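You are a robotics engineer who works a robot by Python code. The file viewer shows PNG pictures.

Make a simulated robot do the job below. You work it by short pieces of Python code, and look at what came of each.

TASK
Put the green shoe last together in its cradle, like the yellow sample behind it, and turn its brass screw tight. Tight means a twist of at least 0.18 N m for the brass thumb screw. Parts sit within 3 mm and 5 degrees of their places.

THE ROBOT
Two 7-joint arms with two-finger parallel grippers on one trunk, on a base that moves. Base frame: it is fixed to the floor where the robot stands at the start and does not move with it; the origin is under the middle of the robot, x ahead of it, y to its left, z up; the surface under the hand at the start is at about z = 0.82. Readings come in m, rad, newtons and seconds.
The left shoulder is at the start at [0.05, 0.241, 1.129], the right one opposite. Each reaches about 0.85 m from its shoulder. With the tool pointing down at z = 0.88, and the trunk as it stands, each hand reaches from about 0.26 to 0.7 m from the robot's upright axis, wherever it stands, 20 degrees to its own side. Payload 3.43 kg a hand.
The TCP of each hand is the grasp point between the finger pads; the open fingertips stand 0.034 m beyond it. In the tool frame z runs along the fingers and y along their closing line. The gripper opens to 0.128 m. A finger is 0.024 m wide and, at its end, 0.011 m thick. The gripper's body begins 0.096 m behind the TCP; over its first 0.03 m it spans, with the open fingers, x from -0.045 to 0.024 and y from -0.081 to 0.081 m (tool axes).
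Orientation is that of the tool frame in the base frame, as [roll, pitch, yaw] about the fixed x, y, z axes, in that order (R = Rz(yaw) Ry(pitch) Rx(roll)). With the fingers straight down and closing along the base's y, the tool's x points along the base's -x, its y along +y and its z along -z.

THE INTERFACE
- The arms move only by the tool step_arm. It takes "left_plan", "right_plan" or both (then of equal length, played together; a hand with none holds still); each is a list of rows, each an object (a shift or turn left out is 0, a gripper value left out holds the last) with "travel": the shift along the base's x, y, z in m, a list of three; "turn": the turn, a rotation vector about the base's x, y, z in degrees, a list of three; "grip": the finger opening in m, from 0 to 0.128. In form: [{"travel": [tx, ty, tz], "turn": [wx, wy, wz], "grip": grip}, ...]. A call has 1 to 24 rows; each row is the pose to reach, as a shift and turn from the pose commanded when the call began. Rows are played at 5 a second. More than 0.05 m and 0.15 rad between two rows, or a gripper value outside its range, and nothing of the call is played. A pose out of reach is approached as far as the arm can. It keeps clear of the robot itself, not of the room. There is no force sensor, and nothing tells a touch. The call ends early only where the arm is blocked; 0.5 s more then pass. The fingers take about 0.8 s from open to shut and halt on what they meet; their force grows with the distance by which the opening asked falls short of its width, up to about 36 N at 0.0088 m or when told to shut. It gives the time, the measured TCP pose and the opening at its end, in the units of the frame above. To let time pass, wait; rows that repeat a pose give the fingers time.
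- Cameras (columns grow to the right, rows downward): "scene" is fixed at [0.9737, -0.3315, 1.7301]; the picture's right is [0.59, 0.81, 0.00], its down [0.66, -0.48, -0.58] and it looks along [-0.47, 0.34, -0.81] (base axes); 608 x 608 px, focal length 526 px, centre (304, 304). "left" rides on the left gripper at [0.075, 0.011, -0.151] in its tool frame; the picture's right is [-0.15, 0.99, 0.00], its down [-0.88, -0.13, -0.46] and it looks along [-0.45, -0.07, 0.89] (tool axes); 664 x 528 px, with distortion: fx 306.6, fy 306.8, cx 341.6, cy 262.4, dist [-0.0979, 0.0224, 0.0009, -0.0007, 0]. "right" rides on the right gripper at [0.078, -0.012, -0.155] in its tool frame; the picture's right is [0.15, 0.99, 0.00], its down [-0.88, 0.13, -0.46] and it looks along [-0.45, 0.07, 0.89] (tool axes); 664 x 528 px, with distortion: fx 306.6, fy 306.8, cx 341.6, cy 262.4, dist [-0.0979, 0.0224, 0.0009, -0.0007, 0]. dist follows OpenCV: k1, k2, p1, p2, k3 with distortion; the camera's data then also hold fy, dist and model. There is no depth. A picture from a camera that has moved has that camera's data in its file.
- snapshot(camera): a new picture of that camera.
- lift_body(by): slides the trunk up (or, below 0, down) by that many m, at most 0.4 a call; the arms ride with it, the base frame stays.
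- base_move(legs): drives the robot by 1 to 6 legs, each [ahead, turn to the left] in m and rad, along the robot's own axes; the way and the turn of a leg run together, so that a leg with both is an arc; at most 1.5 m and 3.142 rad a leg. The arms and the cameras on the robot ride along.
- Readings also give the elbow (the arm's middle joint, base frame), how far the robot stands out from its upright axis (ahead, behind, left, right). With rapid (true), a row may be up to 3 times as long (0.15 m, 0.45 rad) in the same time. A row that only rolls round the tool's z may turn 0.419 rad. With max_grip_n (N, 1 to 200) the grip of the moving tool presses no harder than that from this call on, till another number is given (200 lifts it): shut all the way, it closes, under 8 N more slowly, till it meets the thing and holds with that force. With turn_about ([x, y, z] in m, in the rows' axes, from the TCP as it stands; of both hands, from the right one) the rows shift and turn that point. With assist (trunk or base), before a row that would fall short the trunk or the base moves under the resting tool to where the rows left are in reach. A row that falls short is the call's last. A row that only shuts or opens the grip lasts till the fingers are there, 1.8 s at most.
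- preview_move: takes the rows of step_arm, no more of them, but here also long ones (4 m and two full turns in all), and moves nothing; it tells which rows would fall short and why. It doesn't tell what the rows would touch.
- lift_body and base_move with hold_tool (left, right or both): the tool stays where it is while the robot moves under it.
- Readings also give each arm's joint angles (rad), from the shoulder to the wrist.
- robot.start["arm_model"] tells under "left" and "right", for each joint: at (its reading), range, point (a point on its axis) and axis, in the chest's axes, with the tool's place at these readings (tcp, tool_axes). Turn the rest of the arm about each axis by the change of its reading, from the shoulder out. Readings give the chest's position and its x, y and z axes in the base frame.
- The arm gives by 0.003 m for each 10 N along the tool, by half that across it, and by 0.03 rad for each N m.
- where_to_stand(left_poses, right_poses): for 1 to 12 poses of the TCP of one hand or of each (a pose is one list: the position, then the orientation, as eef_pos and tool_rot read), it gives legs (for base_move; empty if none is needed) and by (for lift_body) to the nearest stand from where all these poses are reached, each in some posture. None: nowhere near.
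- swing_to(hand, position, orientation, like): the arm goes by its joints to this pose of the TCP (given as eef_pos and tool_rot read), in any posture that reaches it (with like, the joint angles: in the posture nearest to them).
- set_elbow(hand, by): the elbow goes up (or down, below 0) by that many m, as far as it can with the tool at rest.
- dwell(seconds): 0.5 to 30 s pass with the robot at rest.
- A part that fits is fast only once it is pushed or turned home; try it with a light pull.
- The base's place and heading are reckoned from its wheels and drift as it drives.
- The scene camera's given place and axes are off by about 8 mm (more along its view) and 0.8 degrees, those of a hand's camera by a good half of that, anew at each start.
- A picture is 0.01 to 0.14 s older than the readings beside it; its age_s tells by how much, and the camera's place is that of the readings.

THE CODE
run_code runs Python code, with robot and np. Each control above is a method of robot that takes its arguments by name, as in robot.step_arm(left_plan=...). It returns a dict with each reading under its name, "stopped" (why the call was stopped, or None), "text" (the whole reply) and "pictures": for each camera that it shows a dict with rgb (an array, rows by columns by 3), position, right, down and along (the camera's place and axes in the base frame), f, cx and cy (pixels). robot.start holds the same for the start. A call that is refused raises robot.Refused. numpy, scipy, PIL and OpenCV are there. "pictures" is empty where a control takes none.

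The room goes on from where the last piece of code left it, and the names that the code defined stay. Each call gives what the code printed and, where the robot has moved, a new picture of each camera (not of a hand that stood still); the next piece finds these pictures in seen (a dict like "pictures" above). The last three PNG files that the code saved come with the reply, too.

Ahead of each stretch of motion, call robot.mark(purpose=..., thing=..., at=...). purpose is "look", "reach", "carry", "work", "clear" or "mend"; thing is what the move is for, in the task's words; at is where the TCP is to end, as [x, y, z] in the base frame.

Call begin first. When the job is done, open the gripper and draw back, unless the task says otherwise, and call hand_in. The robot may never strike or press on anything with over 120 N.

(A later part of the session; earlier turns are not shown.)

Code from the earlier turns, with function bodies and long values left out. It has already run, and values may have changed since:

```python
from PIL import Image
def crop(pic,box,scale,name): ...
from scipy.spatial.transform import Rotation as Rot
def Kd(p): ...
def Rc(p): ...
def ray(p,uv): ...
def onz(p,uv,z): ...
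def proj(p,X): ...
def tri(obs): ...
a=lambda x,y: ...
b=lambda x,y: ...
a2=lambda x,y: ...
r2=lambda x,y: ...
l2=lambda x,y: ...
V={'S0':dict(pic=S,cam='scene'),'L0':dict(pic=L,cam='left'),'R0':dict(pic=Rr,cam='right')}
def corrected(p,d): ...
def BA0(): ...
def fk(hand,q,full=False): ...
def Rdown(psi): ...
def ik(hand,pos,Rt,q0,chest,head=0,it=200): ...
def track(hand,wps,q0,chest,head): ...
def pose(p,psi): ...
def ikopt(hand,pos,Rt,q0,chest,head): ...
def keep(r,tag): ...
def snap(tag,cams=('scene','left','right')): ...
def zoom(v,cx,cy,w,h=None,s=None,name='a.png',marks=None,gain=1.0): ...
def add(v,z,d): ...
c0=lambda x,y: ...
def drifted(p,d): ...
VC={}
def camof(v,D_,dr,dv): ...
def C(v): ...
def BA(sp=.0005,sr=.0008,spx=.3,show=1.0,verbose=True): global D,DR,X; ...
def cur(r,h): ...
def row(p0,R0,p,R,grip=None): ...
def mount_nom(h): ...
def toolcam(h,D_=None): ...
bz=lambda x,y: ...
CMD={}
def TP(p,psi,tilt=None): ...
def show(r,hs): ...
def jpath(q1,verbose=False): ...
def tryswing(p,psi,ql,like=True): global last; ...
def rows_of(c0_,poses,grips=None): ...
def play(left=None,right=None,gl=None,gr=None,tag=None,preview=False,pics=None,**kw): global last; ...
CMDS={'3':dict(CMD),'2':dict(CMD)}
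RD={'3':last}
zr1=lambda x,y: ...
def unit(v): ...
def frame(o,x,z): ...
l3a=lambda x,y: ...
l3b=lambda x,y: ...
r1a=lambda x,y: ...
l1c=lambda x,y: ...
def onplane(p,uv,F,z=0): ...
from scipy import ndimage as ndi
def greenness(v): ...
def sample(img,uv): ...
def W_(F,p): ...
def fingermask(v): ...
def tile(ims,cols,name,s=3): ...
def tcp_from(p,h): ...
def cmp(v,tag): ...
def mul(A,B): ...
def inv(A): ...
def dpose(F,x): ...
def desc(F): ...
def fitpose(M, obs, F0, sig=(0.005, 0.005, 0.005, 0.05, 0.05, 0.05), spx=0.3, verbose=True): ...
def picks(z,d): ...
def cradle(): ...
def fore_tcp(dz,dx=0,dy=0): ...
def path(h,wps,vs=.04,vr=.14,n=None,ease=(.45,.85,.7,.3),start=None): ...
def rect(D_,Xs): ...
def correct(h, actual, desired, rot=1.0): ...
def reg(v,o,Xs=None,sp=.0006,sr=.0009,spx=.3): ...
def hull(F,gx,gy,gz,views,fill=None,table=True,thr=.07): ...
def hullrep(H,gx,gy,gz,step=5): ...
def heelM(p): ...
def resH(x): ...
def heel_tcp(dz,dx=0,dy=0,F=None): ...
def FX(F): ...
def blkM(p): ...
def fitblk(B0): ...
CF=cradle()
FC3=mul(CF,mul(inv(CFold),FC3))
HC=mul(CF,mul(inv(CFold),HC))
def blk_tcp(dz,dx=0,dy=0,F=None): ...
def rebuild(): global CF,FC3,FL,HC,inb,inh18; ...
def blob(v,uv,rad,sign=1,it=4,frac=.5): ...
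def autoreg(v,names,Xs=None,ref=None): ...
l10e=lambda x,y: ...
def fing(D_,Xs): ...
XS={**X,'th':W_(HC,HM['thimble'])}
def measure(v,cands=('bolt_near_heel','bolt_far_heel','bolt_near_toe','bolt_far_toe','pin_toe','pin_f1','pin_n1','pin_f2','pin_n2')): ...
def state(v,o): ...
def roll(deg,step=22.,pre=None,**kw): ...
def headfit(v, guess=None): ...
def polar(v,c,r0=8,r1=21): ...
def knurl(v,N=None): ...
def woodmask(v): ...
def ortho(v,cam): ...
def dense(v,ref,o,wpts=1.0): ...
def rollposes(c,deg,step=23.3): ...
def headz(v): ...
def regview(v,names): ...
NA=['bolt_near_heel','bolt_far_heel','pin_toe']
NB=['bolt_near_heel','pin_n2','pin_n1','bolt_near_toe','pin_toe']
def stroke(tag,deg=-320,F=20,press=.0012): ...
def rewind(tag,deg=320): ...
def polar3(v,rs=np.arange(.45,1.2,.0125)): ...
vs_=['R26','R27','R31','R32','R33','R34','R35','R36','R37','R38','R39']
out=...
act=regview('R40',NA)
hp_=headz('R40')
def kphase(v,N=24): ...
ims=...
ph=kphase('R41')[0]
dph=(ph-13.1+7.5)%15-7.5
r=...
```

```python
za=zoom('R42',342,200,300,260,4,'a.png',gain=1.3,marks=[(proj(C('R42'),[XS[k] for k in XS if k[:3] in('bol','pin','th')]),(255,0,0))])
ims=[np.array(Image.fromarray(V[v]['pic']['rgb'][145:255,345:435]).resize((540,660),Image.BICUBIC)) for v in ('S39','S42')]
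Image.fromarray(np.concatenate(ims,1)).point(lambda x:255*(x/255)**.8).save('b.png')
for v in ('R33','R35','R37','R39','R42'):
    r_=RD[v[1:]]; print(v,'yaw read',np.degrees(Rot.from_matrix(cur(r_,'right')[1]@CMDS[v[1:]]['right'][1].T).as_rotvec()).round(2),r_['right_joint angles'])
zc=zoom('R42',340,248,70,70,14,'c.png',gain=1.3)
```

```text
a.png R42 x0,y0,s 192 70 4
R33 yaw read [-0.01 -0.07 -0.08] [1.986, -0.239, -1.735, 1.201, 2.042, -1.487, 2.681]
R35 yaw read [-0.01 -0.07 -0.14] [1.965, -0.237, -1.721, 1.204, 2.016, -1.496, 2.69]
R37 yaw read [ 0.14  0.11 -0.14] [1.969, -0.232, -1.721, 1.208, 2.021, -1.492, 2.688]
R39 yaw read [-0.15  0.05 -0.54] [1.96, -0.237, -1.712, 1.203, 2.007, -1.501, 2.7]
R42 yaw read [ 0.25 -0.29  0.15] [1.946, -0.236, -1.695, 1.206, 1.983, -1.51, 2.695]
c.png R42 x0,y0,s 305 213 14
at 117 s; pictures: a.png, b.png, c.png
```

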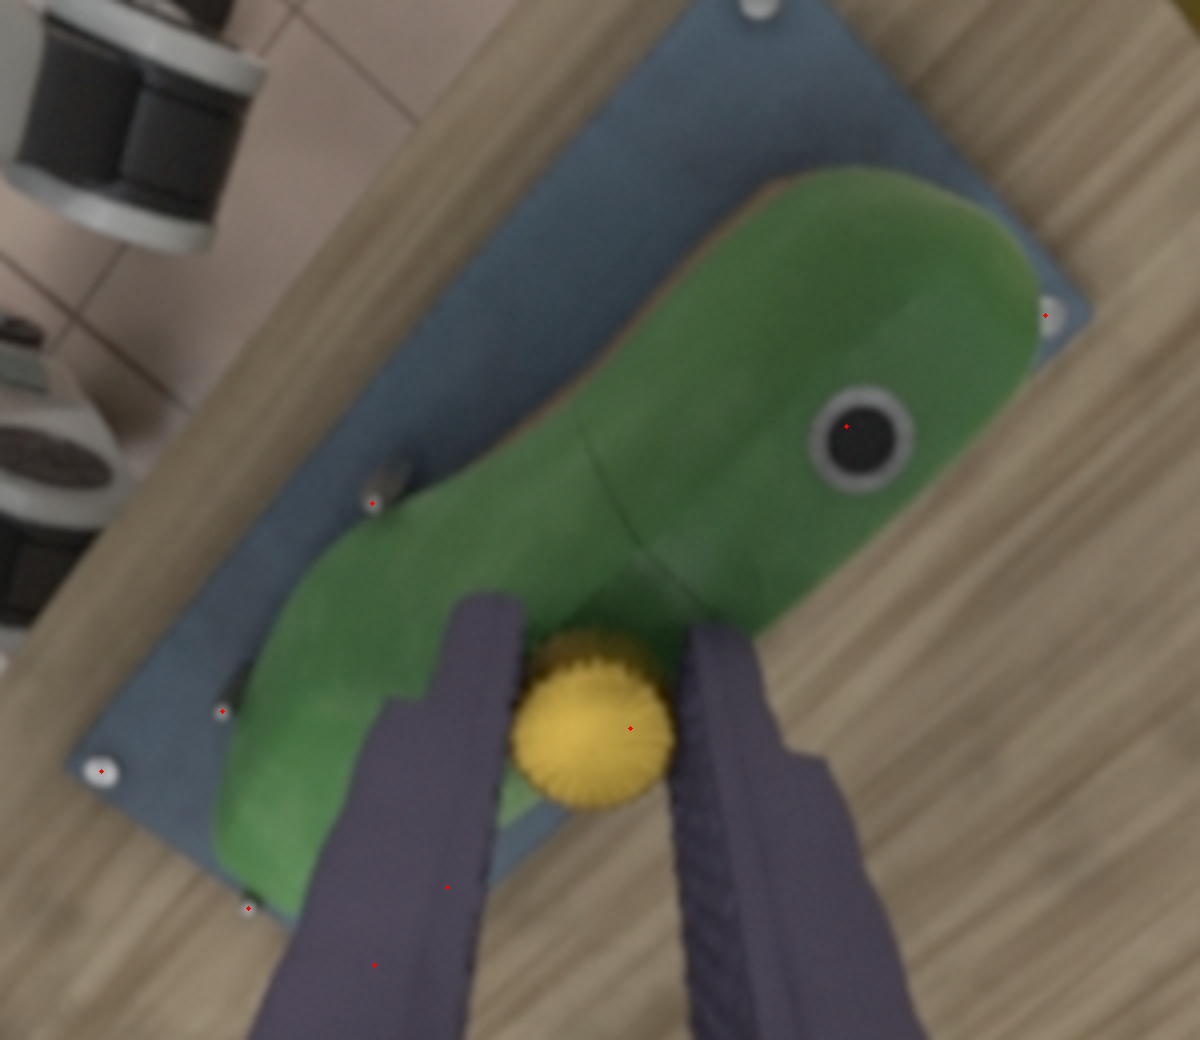

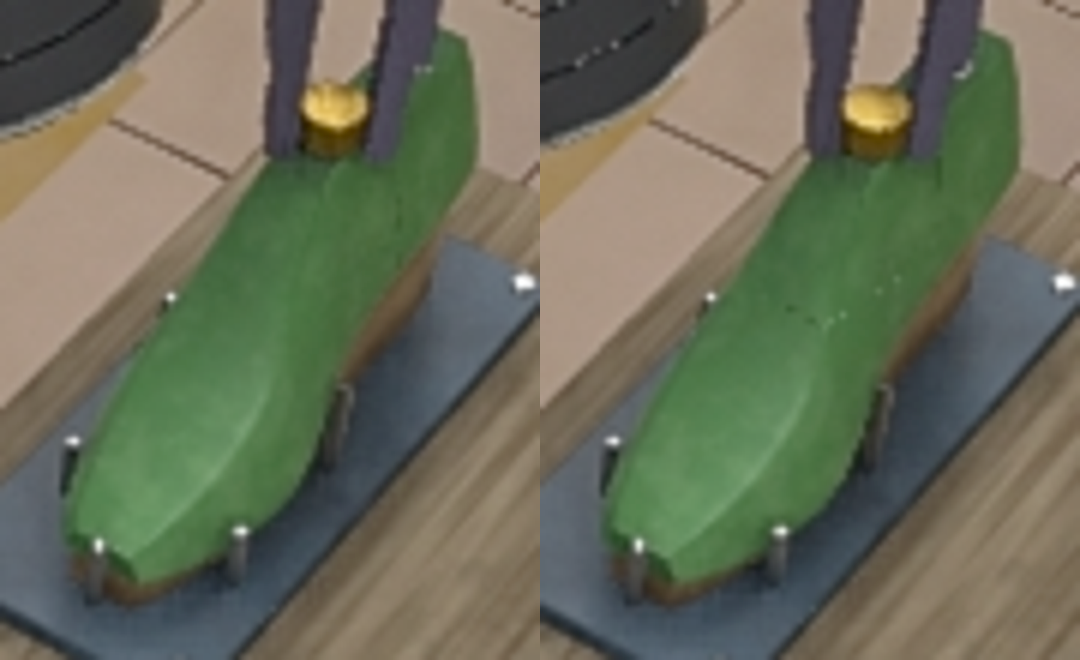

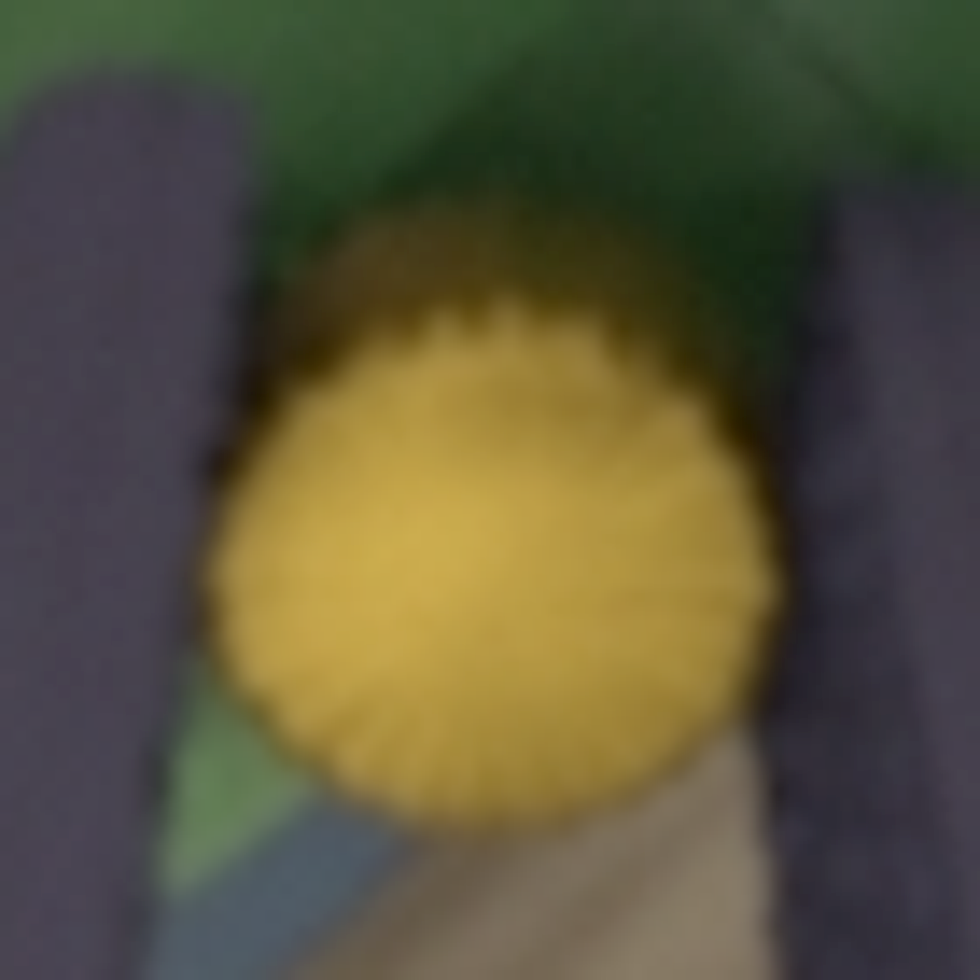

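```python
a42=tcp_from(C('R42'),'right')
r=play(right=[CMD['right']],gr=.036,tag='43',pics=('right','scene')); a43=regview('R43',NB); headz('R43'); print(kphase('R43'),kphase('R42'))
dw=Rot.from_matrix(a43[1]@a42[1].T).as_rotvec(); print('spring-back deg',np.degrees(dw).round(3),'-> N m',(-dw[2]/.03).round(3),'shift',((a43[0]-a42[0])*1000).round(2))
za=zoom('R43',342,200,300,260,4,'a.png',gain=1.3,marks=[(proj(C('R43'),[XS[k] for k in XS if k[:3] in('bol','pin','th')]),(255,0,0))])
```

```text
right t 118.0 pos [0.3762 0.3806 0.9905] err mm [-0.4  0.3  1.2] rot err deg [ 0.11 -0.01 -0.2 ] grip 0.0355 q [ 1.94 -0.23 -1.69  1.21  1.98 -1.51  2.7 ]
R43 n 49882 ncc 0.986 tcp [376.98 380.96 990.18] tilt [0.02 0.19] yaw err -0.151 pts rms 5.37
R43 thimble in cradle [-211.36    2.98  133.5 ] head px [341.13 251.9 ] head top [378.56 379.76 969.75]
(10.9, np.float64(1.9)) (11.0, np.float64(2.9))
spring-back deg [-0.093  0.106 -0.378] -> N m 0.22 shift [-0.6 -0.7 -0.3]
a.png R43 x0,y0,s 192 70 4
at 118 s; pictures: scene, right, a.png
```

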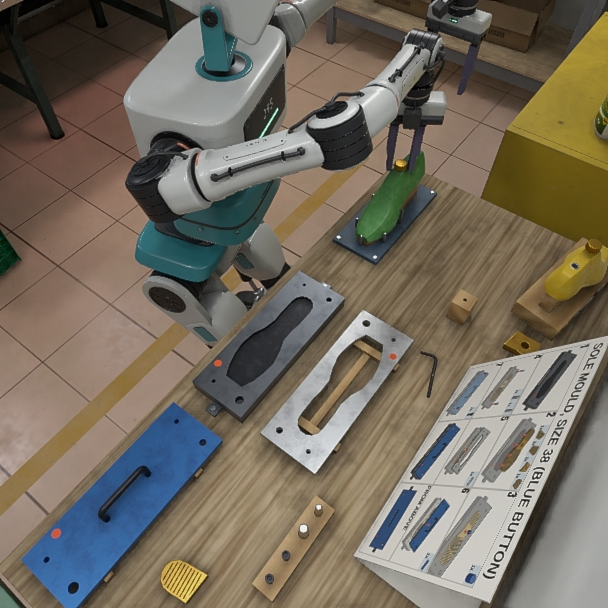

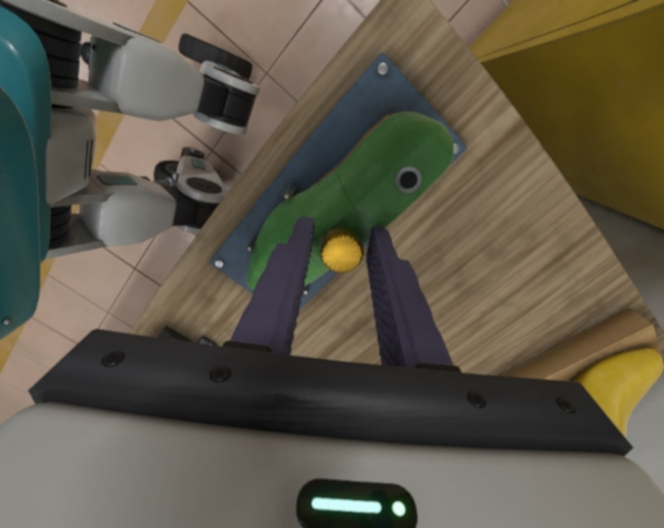

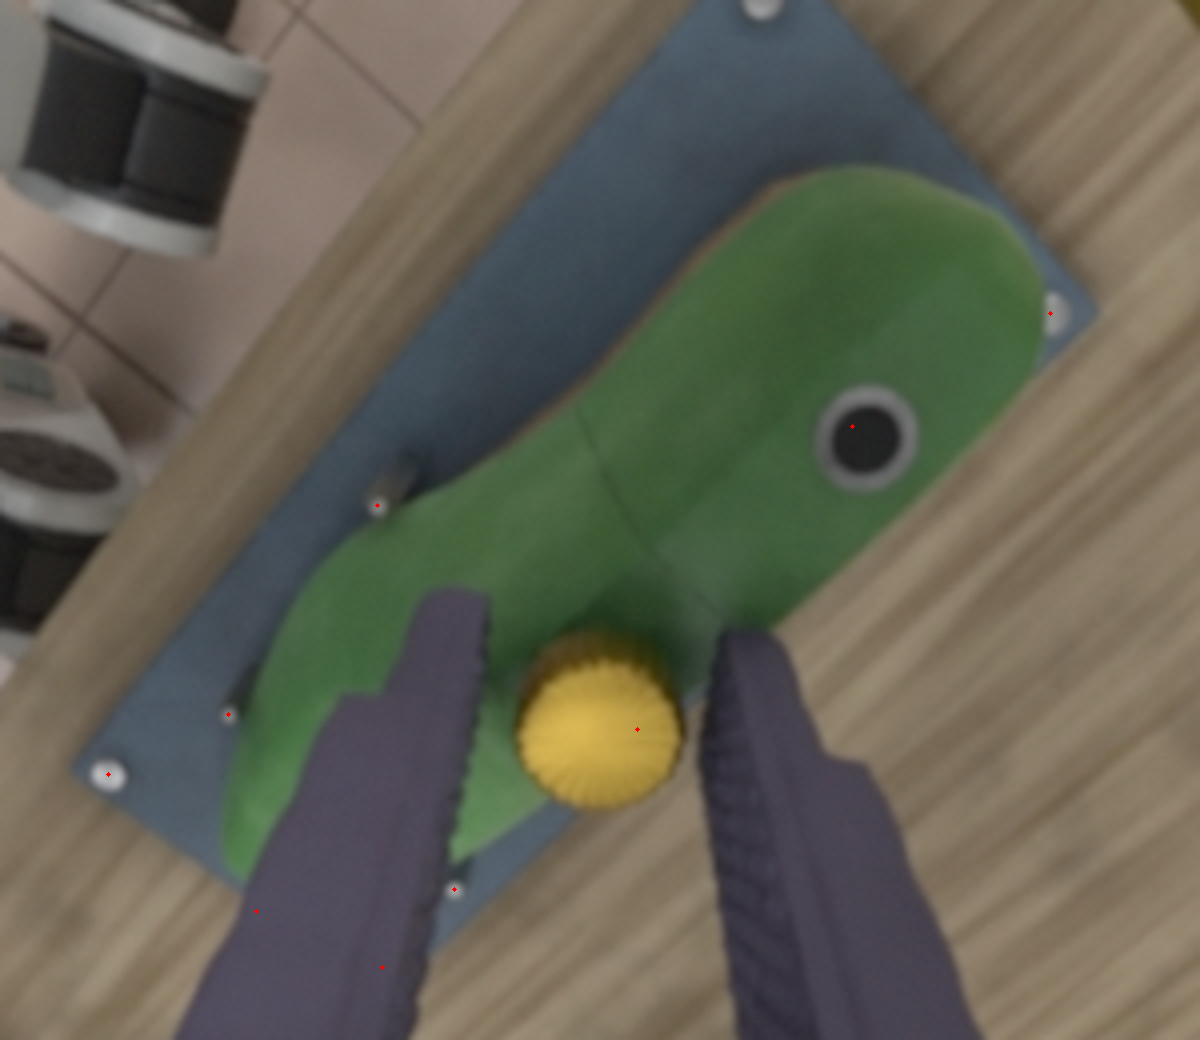

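```python
NB2=['bolt_near_heel','pin_n2','pin_n1','bolt_near_toe']
a43=regview('R43',NB2); hp_=headz('R43')
off=hp_-a43[0]-a43[1]@np.array([0,-.00045,0]); off[2]=0; print(off*1000)
c1=(CMD['right'][0]+off*.85+[0,0,.0003],CMD['right'][1])
back=rollposes(c1,30,step=15); ce=back[-1]
fw=[(ce[0],Rot.from_rotvec([0,0,-np.radians(a_)]).as_matrix()@ce[1]) for a_ in (7,14,21,26,30)]
r=play(right=[c1]+back+[ce]+fw,gr=[.036]*(1+len(back))+[0.0],max_grip_n=32,tag='44',pics=('right','scene'))
a44=regview('R44',NB2); headz('R44'); print(kphase('R44'))
r=play(right=[CMD['right']],gr=.04,tag='45',pics=('right','scene')); a45=regview('R45',NB2); headz('R45'); print(kphase('R45'))
dw=Rot.from_matrix(a45[1]@a44[1].T).as_rotvec(); print('spring-back deg',np.degrees(dw).round(3),'-> N m',(-dw[2]/.03).round(3),'shift',((a45[0]-a44[0])*1000).round(2))
za=zoom('R45',342,200,300,260,4,'a.png',gain=1.3,marks=[(proj(C('R45'),[XS[k] for k in XS if k[:3] in('bol','pin','th')]),(255,0,0))])
```

```text
R43 n 49959 ncc 0.986 tcp [376.98 380.95 990.28] tilt [0.01 0.19] yaw err -0.151 pts rms 0.28
R43 thimble in cradle [-211.35    3.    133.5 ] head px [341.12 251.91] head top [378.55 379.75 969.88]
[ 1.8636 -0.8559  0.    ]
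right t 120.6 pos [0.3794 0.38   0.9906] err mm [1.2 0.4 1. ] rot err deg [ 0.04 -0.18  0.43] grip 0.0242 q [ 1.94 -0.23 -1.69  1.21  1.98 -1.51  2.69]
R44 n 51954 ncc 0.987 tcp [379.91 380.31 990.44] tilt [0.14 0.07] yaw err 0.399 pts rms 0.21
R44 thimble in cradle [-211.58    3.24  133.5 ] head px [340.15 247.88] head top [378.8  380.06 970.31]
(4.9, np.float64(5.3))
right t 121.4 pos [0.3797 0.38   0.9902] err mm [1.5 0.4 0.6] rot err deg [ 0.17 -0.29 -0.26] grip 0.0397 q [ 1.94 -0.23 -1.7   1.21  1.98 -1.51  2.7 ]
R45 n 50788 ncc 0.987 tcp [380.28 380.14 989.9 ] tilt [0.17 0.18] yaw err -0.345 pts rms 0.33
R45 thimble in cradle [-211.53    3.07  133.5 ] head px [339.2  246.97] head top [378.23 379.85 970.11]
(3.4, np.float64(5.5))
spring-back deg [ 0.109 -0.035 -0.743] -> N m 0.432 shift [ 0.37 -0.17 -0.54]
a.png R45 x0,y0,s 192 70 4
at 121 s; pictures: scene, right, a.png
```

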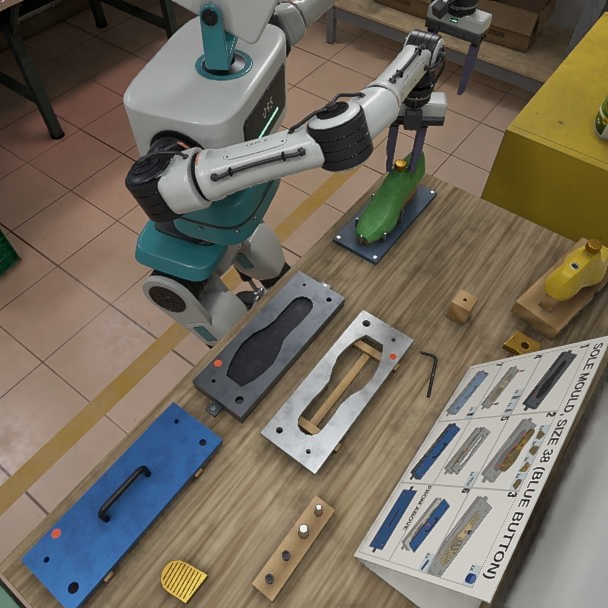

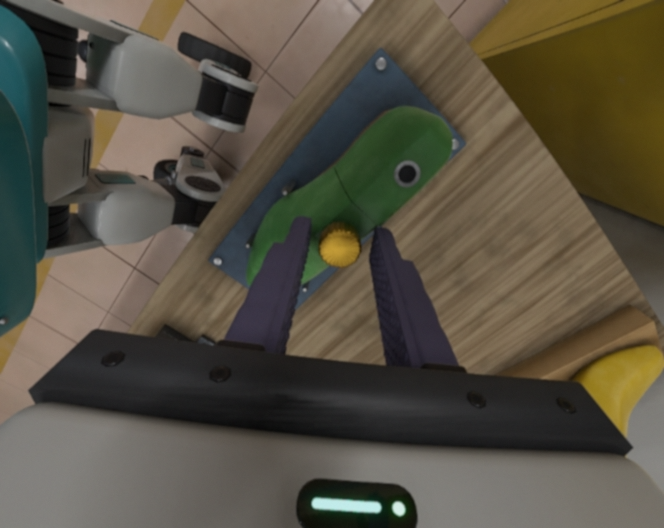

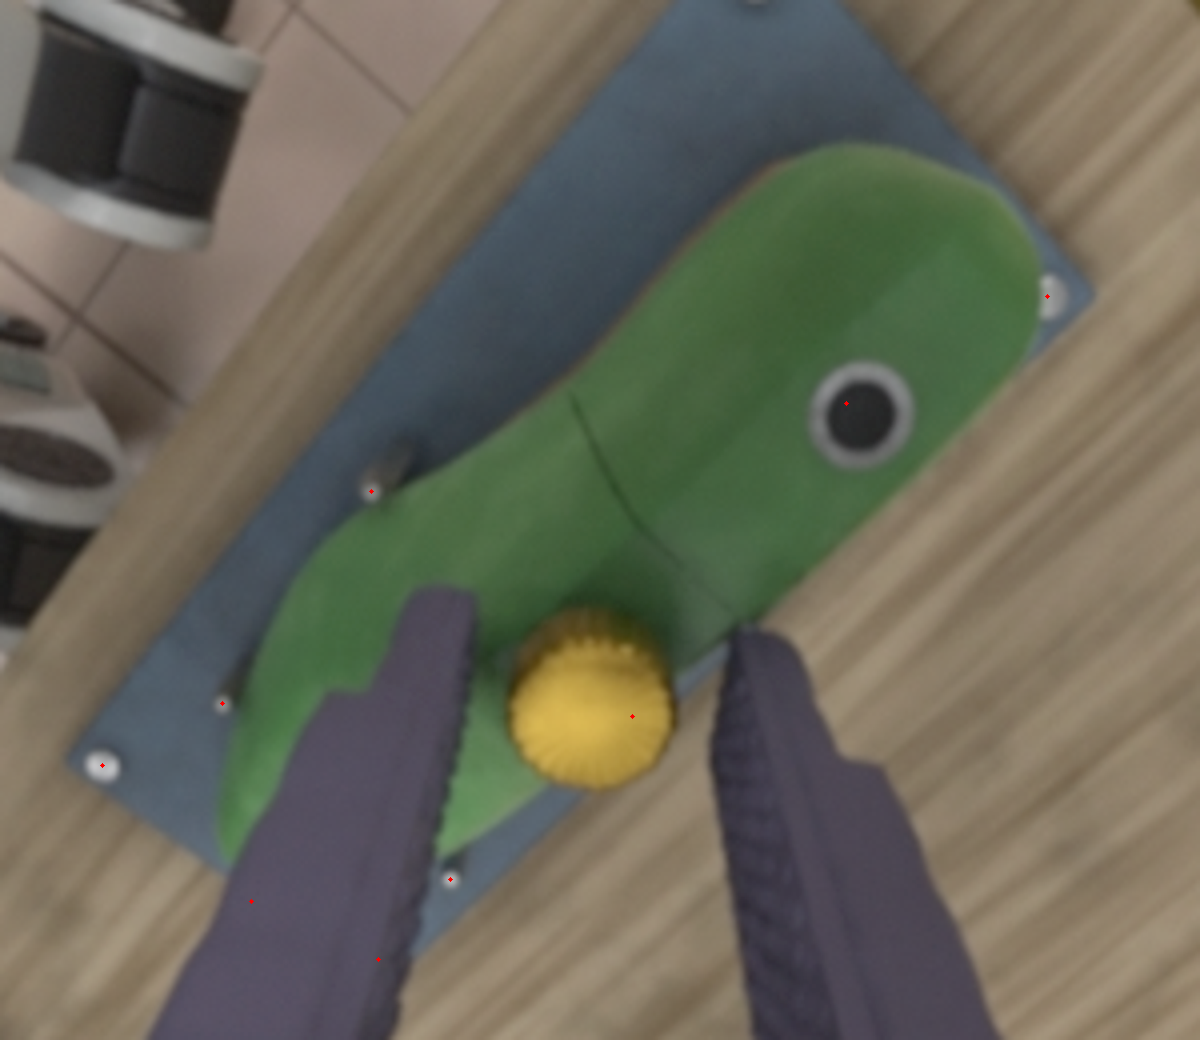

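```python
snap('46')
Image.fromarray(V['S46']['pic']['rgb']).save('a.png')
Image.fromarray(V['R46']['pic']['rgb']).save('b.png')
Image.fromarray(V['L46']['pic']['rgb']).save('c.png')
print(FC3,HC)
for k in CMDS: print(k,{h:(np.round(p,4).tolist(),round(float(np.degrees(np.arctan2(R[1,0],R[0,0]))),1)) for h,(p,R) in CMDS[k].items()})
```

```text
(array([0.3774, 0.3796, 0.9075]), array([[ 0.2749,  0.9615,  0.0029],
       [-0.9615,  0.2749, -0.0032],
       [-0.0038, -0.0019,  1.    ]])) (array([0.3711, 0.4017, 0.9533]), array([[ 0.2646,  0.9644, -0.001 ],
       [-0.9643,  0.2646, -0.0057],
       [-0.0052,  0.0024,  1.    ]]))
3 {'right': ([0.66, -0.08, 1.05], 135.0), 'left': ([0.4, 0.38, 1.02], -105.0)}
2 {'right': ([0.66, -0.08, 1.05], 135.0), 'left': ([0.4, 0.38, 1.02], -105.0)}
4 {'right': ([0.66, -0.08, 1.05], 135.0), 'left': ([0.5865, 0.29, 0.9447], -82.4)}
5 {'right': ([0.66, -0.08, 1.05], 135.0), 'left': ([0.5864, 0.2942, 0.8595], -82.2)}
6 {'right': ([0.66, -0.08, 1.05], 135.0), 'left': ([0.5814, 0.2942, 0.9195], -82.2)}
7 {'right': ([0.66, -0.08, 1.05], 135.0), 'left': ([0.3933, 0.3273, 0.9164], 105.6)}
8 {'right': ([0.66, -0.08, 1.05], 135.0), 'left': ([0.3919, 0.3256, 0.8927], 105.6)}
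9 {'right': ([0.66, -0.08, 1.05], 135.0), 'left': ([0.3921, 0.3265, 0.8744], 105.6)}
10 {'right': ([0.66, -0.08, 1.05], 135.0), 'left': ([0.5237, 0.4644, 0.9395], 26.4)}
11 {'right': ([0.66, -0.08, 1.05], 135.0), 'left': ([0.542, 0.473, 0.8608], 26.4)}
12 {'right': ([0.66, -0.08, 1.05], 135.0), 'left': ([0.53, 0.468, 0.9308], 26.4)}
13 {'right': ([0.66, -0.08, 1.05], 135.0), 'left': ([0.3643, 0.4292, 0.9653], -73.3)}
14 {'right': ([0.66, -0.08, 1.05], 135.0), 'left': ([0.3638, 0.4302, 0.9537], -73.9)}
15 {'right': ([0.66, -0.08, 1.05], 135.0), 'left': ([0.3635, 0.4298, 0.9447], -73.7)}
16 {'right': ([0.66, -0.08, 1.05], 135.0), 'left': ([0.3635, 0.4298, 0.9242], -73.7)}
17 {'right': ([0.7399, -0.2746, 0.9231], 73.6), 'left': ([0.26, 0.62, 1.04], -74.0)}
18 {'right': ([0.7387, -0.2778, 0.8566], 73.5), 'left': ([0.26, 0.62, 1.04], -74.0)}
19 {'right': ([0.7337, -0.2728, 0.9266], 73.5), 'left': ([0.26, 0.62, 1.04], -74.0)}
20 {'right': ([0.425, 0.3, 0.995], -94.0), 'left': ([0.26, 0.62, 1.04], -74.0)}
21 {'right': ([0.38, 0.3647, 0.9637], -76.5), 'left': ([0.26, 0.62, 1.04], -74.0)}
22 {'right': ([0.3774, 0.3724, 0.9568], -76.3), 'left': ([0.26, 0.62, 1.04], -74.0)}
23 {'right': ([0.3766, 0.3737, 0.9505], -76.3), 'left': ([0.26, 0.62, 1.04], -74.0)}
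24 {'right': ([0.3766, 0.3737, 0.9432], -76.3), 'left': ([0.26, 0.62, 1.04], -74.0)}
25 {'right': ([0.6845, 0.2869, 0.945], -30.0), 'left': ([0.26, 0.62, 1.04], -74.0)}
26 {'right': ([0.6841, 0.2878, 0.9114], -29.9), 'left': ([0.26, 0.62, 1.04], -74.0)}
27 {'right': ([0.6841, 0.2878, 0.9834], -29.9), 'left': ([0.26, 0.62, 1.04], -74.0)}
28 {'right': ([0.3784, 0.3789, 1.0496], 95.0), 'left': ([0.26, 0.62, 1.04], -74.0)}
29 {'right': ([0.3786, 0.3784, 1.0336], 95.0), 'left': ([0.26, 0.62, 1.04], -74.0)}
30 {'right': ([0.377, 0.3798, 0.9992], 95.0), 'left': ([0.26, 0.62, 1.04], -74.0)}
31 {'right': ([0.3773, 0.3799, 0.9916], 95.0), 'left': ([0.26, 0.62, 1.04], -74.0)}
32 {'right': ([0.3766, 0.3804, 0.9916], -25.0), 'left': ([0.26, 0.62, 1.04], -74.0)}
33 {'right': ([0.3769, 0.3804, 0.9899], 140.0), 'left': ([0.26, 0.62, 1.04], -74.0)}
34 {'right': ([0.3772, 0.38, 0.9915], 100.0), 'left': ([0.26, 0.62, 1.04], -74.0)}
35 {'right': ([0.3763, 0.3802, 0.9903], 140.0), 'left': ([0.26, 0.62, 1.04], -74.0)}
36 {'right': ([0.3763, 0.3802, 0.9909], 100.0), 'left': ([0.26, 0.62, 1.04], -74.0)}
37 {'right': ([0.3763, 0.3802, 0.9897], 140.0), 'left': ([0.26, 0.62, 1.04], -74.0)}
38 {'right': ([0.3763, 0.3802, 0.9903], 100.0), 'left': ([0.26, 0.62, 1.04], -74.0)}
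39 {'right': ([0.3764, 0.3802, 0.9893], 140.0), 'left': ([0.26, 0.62, 1.04], -74.0)}
40 {'right': ([0.3766, 0.3803, 0.99], 100.0), 'left': ([0.26, 0.62, 1.04], -74.0)}
41 {'right': ([0.3766, 0.3803, 0.9893], -60.0), 'left': ([0.26, 0.62, 1.04], -74.0)}
42 {'right': ([0.3766, 0.3803, 0.9893], 140.0), 'left': ([0.26, 0.62, 1.04], -74.0)}
43 {'right': ([0.3766, 0.3803, 0.9893], 140.0), 'left': ([0.26, 0.62, 1.04], -74.0)}
44 {'right': ([0.3782, 0.3796, 0.9896], 140.0), 'left': ([0.26, 0.62, 1.04], -74.0)}
45 {'right': ([0.3782, 0.3796, 0.9896], 140.0), 'left': ([0.26, 0.62, 1.04], -74.0)}
at 121 s; pictures: a.png, b.png, c.png
```

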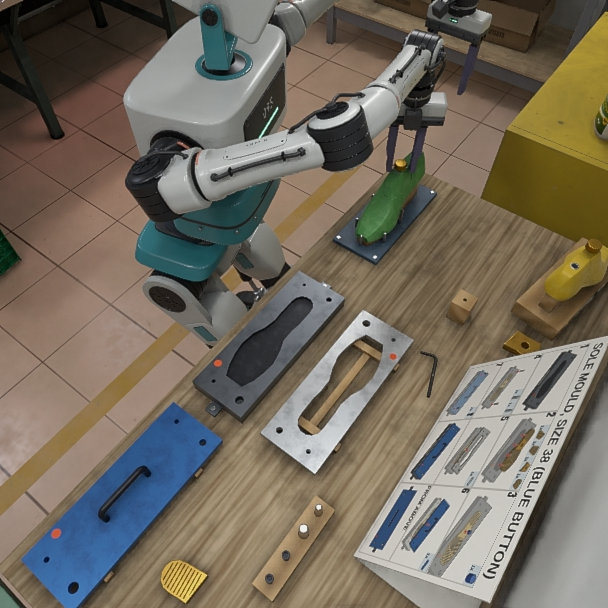

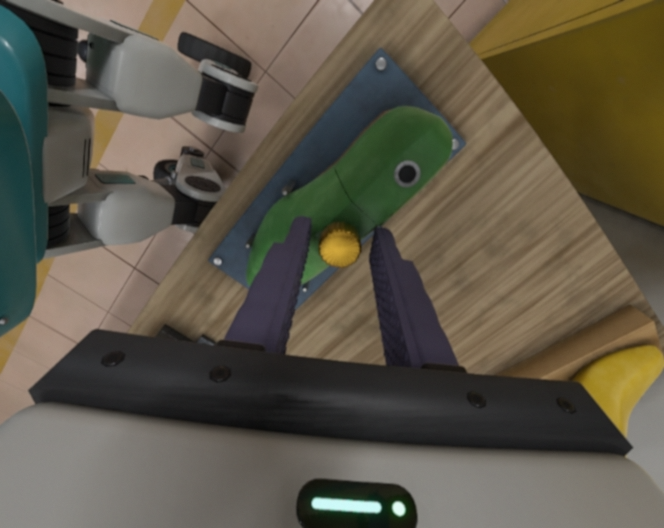

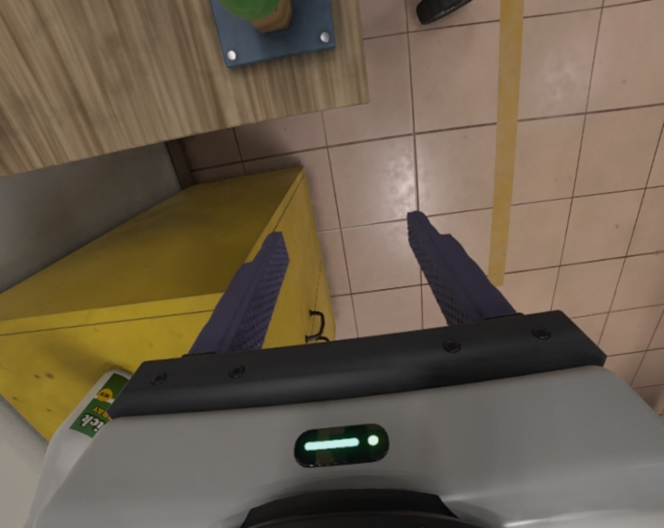

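```python
zoom('L17',270,40,150,80,7,'a.png',gain=1.3)
zoom('L46',270,40,150,80,7,'b.png',gain=1.3)
zoom('S46',392,205,130,130,8,'c.png',gain=1.2)
```

```text
a.png L17 x0,y0,s 195 0 7
b.png L46 x0,y0,s 195 0 7
c.png S46 x0,y0,s 327 140 8
at 121 s; pictures: a.png, b.png, c.png
```

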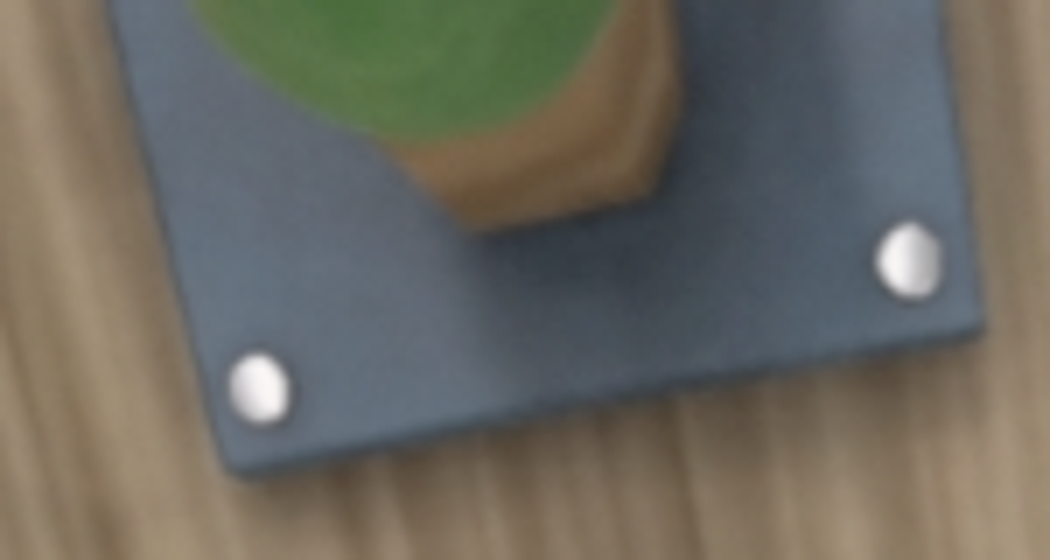

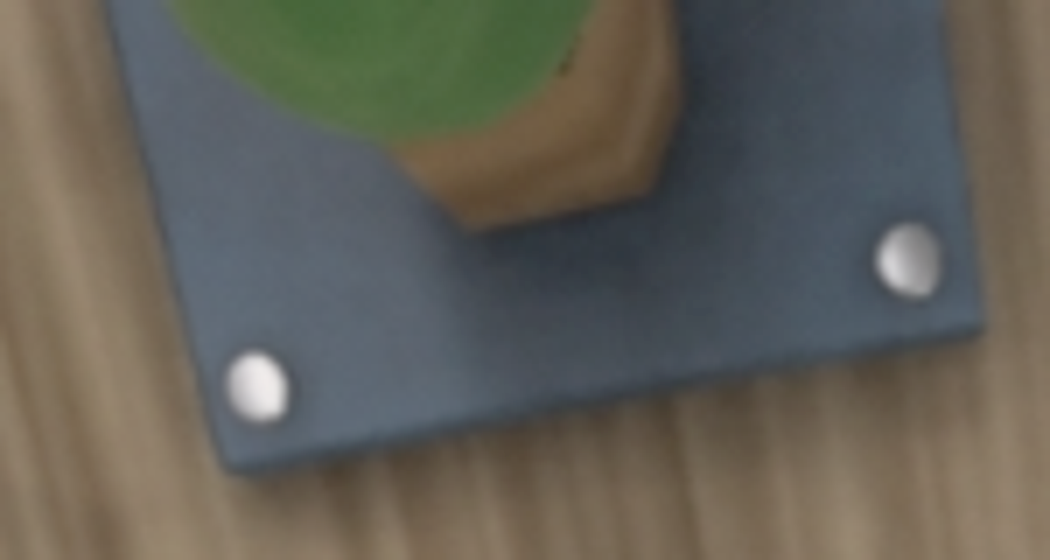

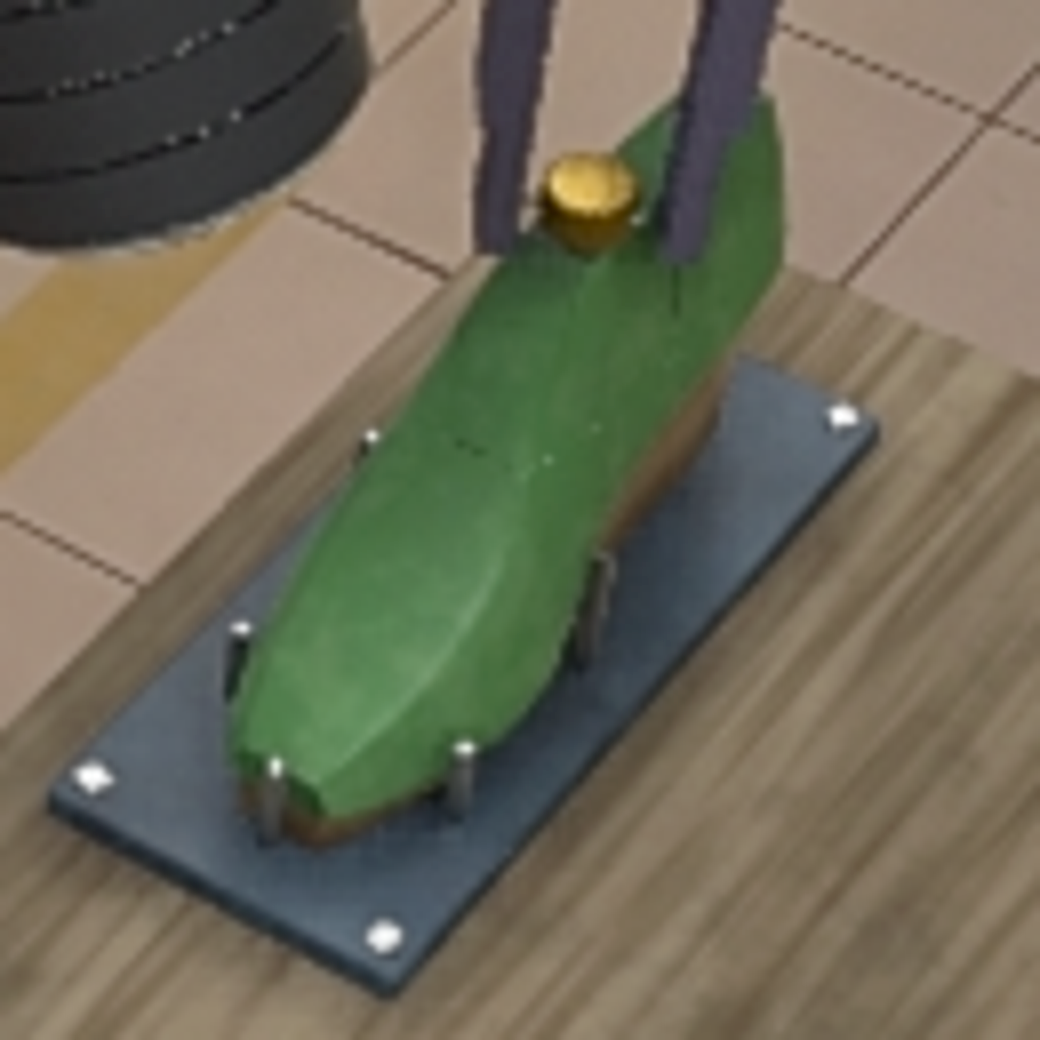

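```python
pr=path('right',[TP([.379,.379,1.03],138),TP([.43,.29,1.045],125),TP([.58,.02,1.04],85)],vs=.042)
print(len(pr))
pl0=path('left',[TP([.345,.463,1.022],286),TP([.3635,.4298,.99],286.3),TP([.3635,.4298,.9653],286.3)],vs=.034)
print(len(pl0))
lag=8
pl=[CMD['left']]*lag+pl0
for i in range(max(len(pl),len(pr))):
    a=pl[min(i,len(pl)-1)][0]; b=pr[min(i,len(pr)-1)][0]
    print(i,a.round(3),b.round(3),np.linalg.norm((a-b)[:2]).round(3))
play(left=pl,right=pr,preview=True)
Image.fromarray(V['L16']['pic']['rgb']).save('a.png')
Image.fromarray(V['L13']['pic']['rgb']).save('b.png')
for t in ('13','14','15','16'):
    cmp('L'+t,t); print(RD[t]['left_gripper_width'], 'L'+t in VC)
```

```text
14
10
0 [0.26 0.62 1.04] [0.378 0.379 1.01 ] 0.268
1 [0.26 0.62 1.04] [0.38  0.378 1.032] 0.27
2 [0.26 0.62 1.04] [0.394 0.353 1.04 ] 0.299
3 [0.26 0.62 1.04] [0.417 0.313 1.044] 0.345
4 [0.26 0.62 1.04] [0.437 0.278 1.045] 0.385
5 [0.26 0.62 1.04] [0.455 0.246 1.045] 0.422
6 [0.26 0.62 1.04] [0.473 0.214 1.045] 0.459
7 [0.26 0.62 1.04] [0.491 0.182 1.045] 0.495
8 [0.268 0.606 1.04 ] [0.509 0.15  1.044] 0.516
9 [0.281 0.58  1.039] [0.527 0.117 1.044] 0.524
10 [0.296 0.552 1.037] [0.544 0.085 1.043] 0.529
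11 [0.311 0.525 1.034] [0.562 0.053 1.042] 0.535
12 [0.325 0.5   1.03 ] [0.575 0.03  1.041] 0.532
13 [0.338 0.476 1.025] [0.58 0.02 1.04] 0.516
14 [0.351 0.452 1.017] [0.58 0.02 1.04] 0.489
15 [0.363 0.431 0.995] [0.58 0.02 1.04] 0.464
16 [0.364 0.43  0.975] [0.58 0.02 1.04] 0.463
17 [0.364 0.43  0.965] [0.58 0.02 1.04] 0.463
every row is in reach
L13 pic [-0.2 -0.6  0.5] [0.03 0.06 0.46]
L13 BA [-0.4 -0.5  0.1] [0.03 0.06 0.43]
L13 read [-0.5  1.6  0.4] [0.16 0.2  0.22]
0.0577 True
L14 pic [-0.5  0.1  0.1] [-0.05  0.02  0.08]
L14 BA [-0.  -0.6 -0.2] [-0.06  0.01  0.09]
L14 read [-0.1  0.  -0.9] [0.16 0.16 0.01]
0.0577 True
L15 pic [-1.5  0.4 -0.6] [-0.11  0.07 -0.16]
L15 BA [-1.5  0.4 -0.6] [-0.11  0.07 -0.16]
L15 read [-0.7  0.6 -0.4] [-0.09  0.02 -0.22]
0.0577 False
L16 pic [ 0.6 -1.2  3.1] [ 0.12  0.02 -0.01]
L16 BA [-0.2 -0.6  3.4] [ 0.13  0.03 -0.02]
L16 read [-0.3  0.8  3.5] [ 0.26 -0.13 -0.16]
0.0577 True
at 121 s; pictures: scene, a.png, b.png
```

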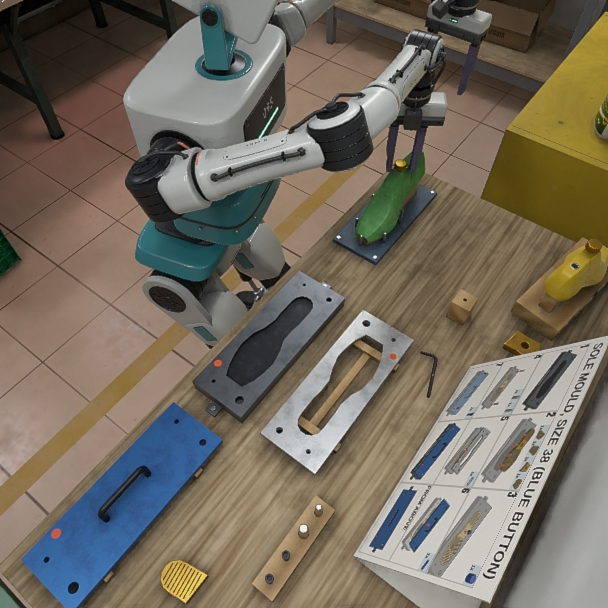

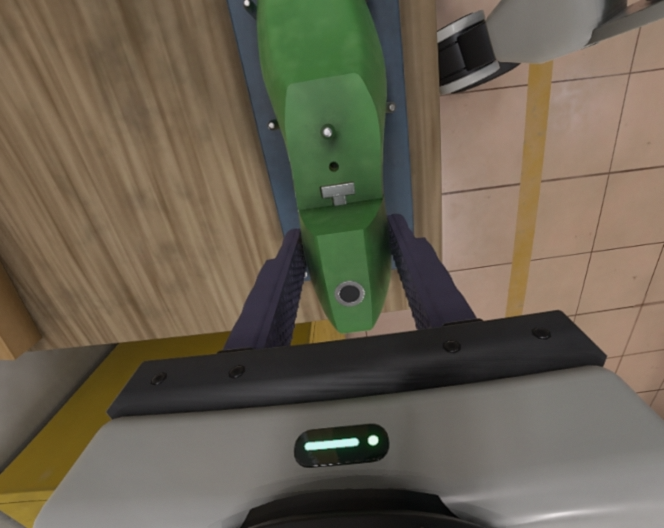

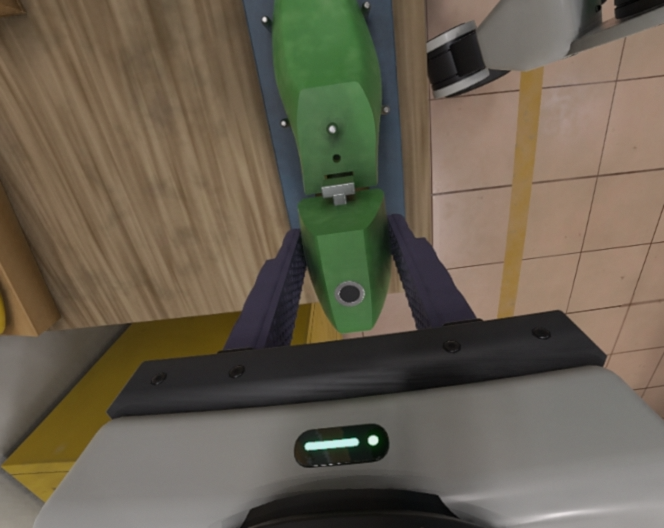

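```python
robot.mark(purpose='clear',thing='brass thumb screw',at=[.58,.02,1.04])
r=play(right=pr[:7],gr=.04)
robot.mark(purpose='reach',thing='heel of the green shoe last',at=[.3635,.4298,.929]) if not r['stopped'] else None
if not r['stopped']:
    r=play(left=pl0,right=pr[7:],gl=.085,gr=.04,tag='47',pics=('scene','left','right'))
```

```text
right t 123.5 pos [0.474  0.2121 1.0449] err mm [ 1.  -1.7  0. ] rot err deg [ 0.06 -0.14 -0.34] grip 0.0395 q [ 2.31  0.35 -1.93  1.8   2.24 -1.38  3.02]
left t 126.1 pos [0.3639 0.4311 0.9651] err mm [ 0.4  1.3 -0.2] rot err deg [ 0.06 -0.02 -0.1 ] grip 0.0851 q [ 1.88  0.82 -1.7   1.96 -1.34  1.58 -0.75]
right t 126.1 pos [0.5803 0.0202 1.0403] err mm [0.3 0.2 0.3] rot err deg [0.13 0.2  0.2 ] grip 0.0395 q [ 2.82  0.83 -2.57  2.06  2.26 -1.36  3.  ]
at 126 s; pictures: scene, right, left
```

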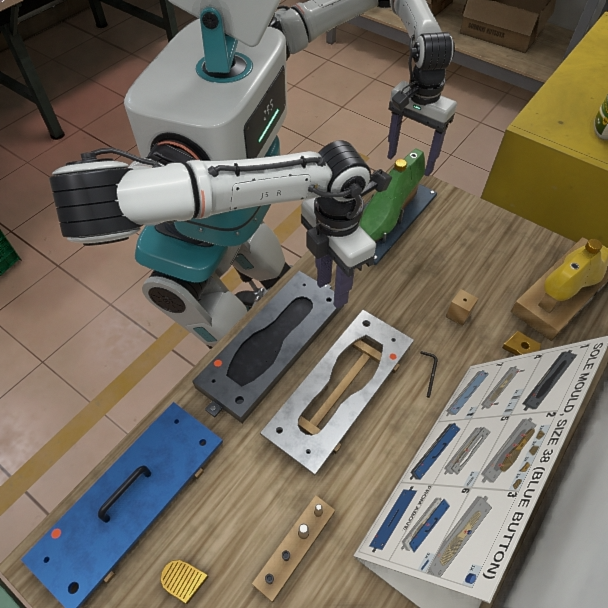

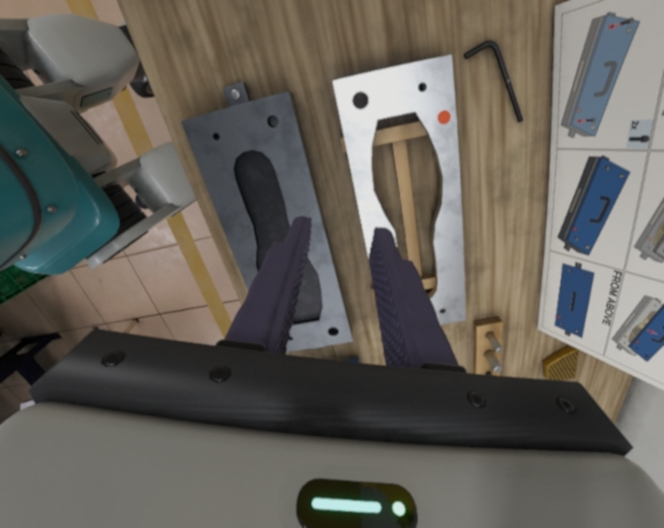

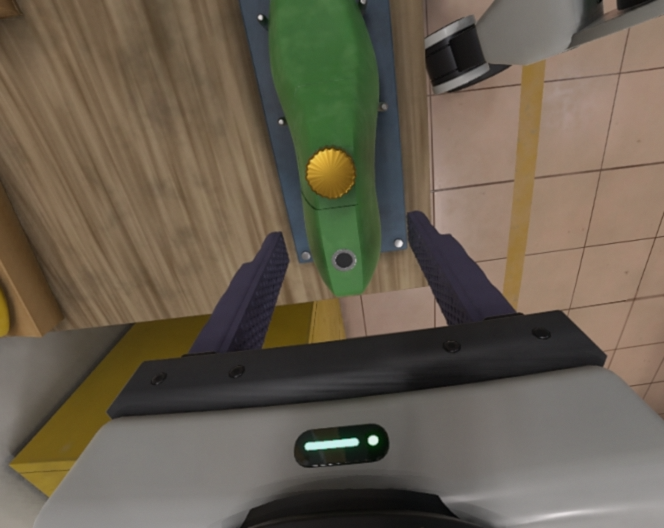

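```python
names=['bolt_near_heel','bolt_far_heel','pin_n2','pin_f2','pin_f1']
o=autoreg('L47',names,XS)
cmp('L47','47')
cam=C('L47')
def cr(p): return (CF[1].T@(np.array(p)-CF[0])*1000).round(2)
uth=blob('L47',(344.5,260),11,-1,frac=.6); print(uth)
print('thimble',cr(onz(cam,uth,.9535)))
print('tcp',cr(tcp_from(cam,'left')[0]))
for k in XS:
    if k[:3] in('pin','bol','bed'): print(k,cr(XS[k]))
zoom('L47',335,190,220,240,4,'a.png',marks=[(np.array(list(o.values())),(255,0,0)),(uth,(0,255,255))],gain=1.2)
# thimble in earlier left views
for v in ('L16',):
    u=blob(v,(350,293),13,-1,frac=.6); print(v,u,cr(onz(C(v),u,.9535)),'tcp',cr(tcp_from(C(v),'left')[0]))
```

```text
reg L47 [ 0.31 -0.94  0.63] [-0.   -0.05  0.04] rms 0.42
{'bolt_near_heel': array([-0.4, -0.5]), 'bolt_far_heel': array([-0.7,  0.7]), 'pin_n2': array([ 0.1, -0.1]), 'pin_f2': array([0.4, 0. ]), 'pin_f1': array([ 0.3, -0. ])}
L47 pic [-0.1  0.2  0.7] [ 0.02  0.07 -0.02]
L47 BA [-0.2 -0.4 -0.2] [ 0.03  0.04 -0.08]
L47 read [ 0.4  1.3 -0.2] [ 0.06 -0.02 -0.1 ]
[343.6447 259.8404]
thimble [-211.73    2.69  133.5 ]
tcp [-205.59   -0.47  145.06]
bolt_near_toe [ -0.04 -49.97  12.47]
bolt_far_toe [ 0.04 49.97 12.35]
bolt_near_heel [-261.89  -49.92   12.5 ]
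bolt_far_heel [-261.99   49.92   12.34]
pin_toe [-11.58   2.97  41.39]
pin_n1 [-53.66 -36.26  37.67]
pin_n2 [-127.48  -41.78   53.74]
pin_f1 [-51.93  40.01  37.45]
pin_f2 [-126.21   38.08   53.75]
bed_tF [-15.89  16.77  25.89]
bed_f2 [-90.75  32.44  16.9 ]
bed_tN [-16.24 -10.59  26.2 ]
bed_n2 [-90.42 -33.04  17.09]
bed_n3 [-117.39  -32.84   23.86]
a.png L47 x0,y0,s 225 70 4
L16 [349.2281 293.3188] [-213.02    0.1   133.5 ] tcp [-205.42   -0.59  107.61]
at 126 s; pictures: a.png
```

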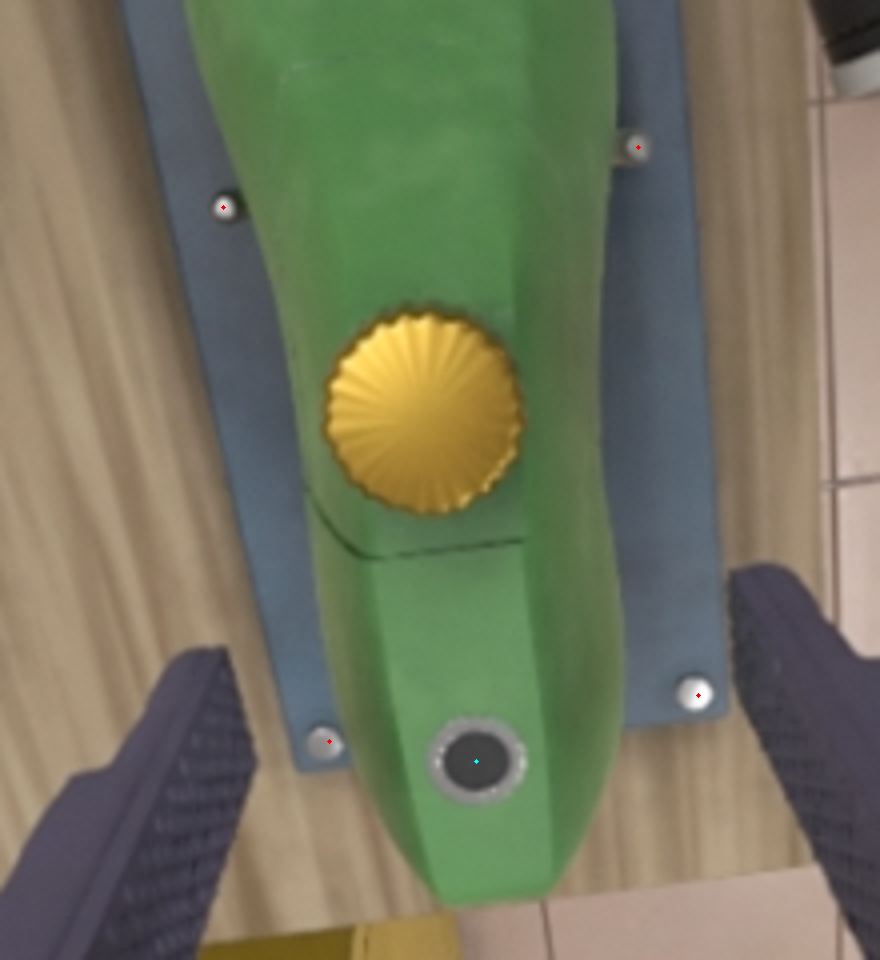

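```python
p=path('left',[TP([.3635,.4298,.9285],286.3)],n=4)
r=play(left=p,gl=[.082,.078,.074,.07])
if not r['stopped']:
    robot.mark(purpose='work',thing='green shoe last, centred in its cradle',at=[.3635,.4298,.9285])
    r=play(left=[CMD['left']],gl=.045,max_grip_n=14,tag='48',pics=('scene','left'))
```

```text
left t 127.3 pos [0.3639 0.4289 0.9282] err mm [ 0.4 -0.9 -0.3] rot err deg [ 0.03  0.1  -0.1 ] grip 0.0704 q [ 1.81  0.82 -1.73  1.98 -1.42  1.52 -0.74]
left t 128.2 pos [0.364  0.429  0.9281] err mm [ 0.5 -0.8 -0.4] rot err deg [ 0.03  0.1  -0.1 ] grip 0.0577 q [ 1.81  0.82 -1.73  1.98 -1.42  1.52 -0.74]
at 128 s; pictures: scene, left
```

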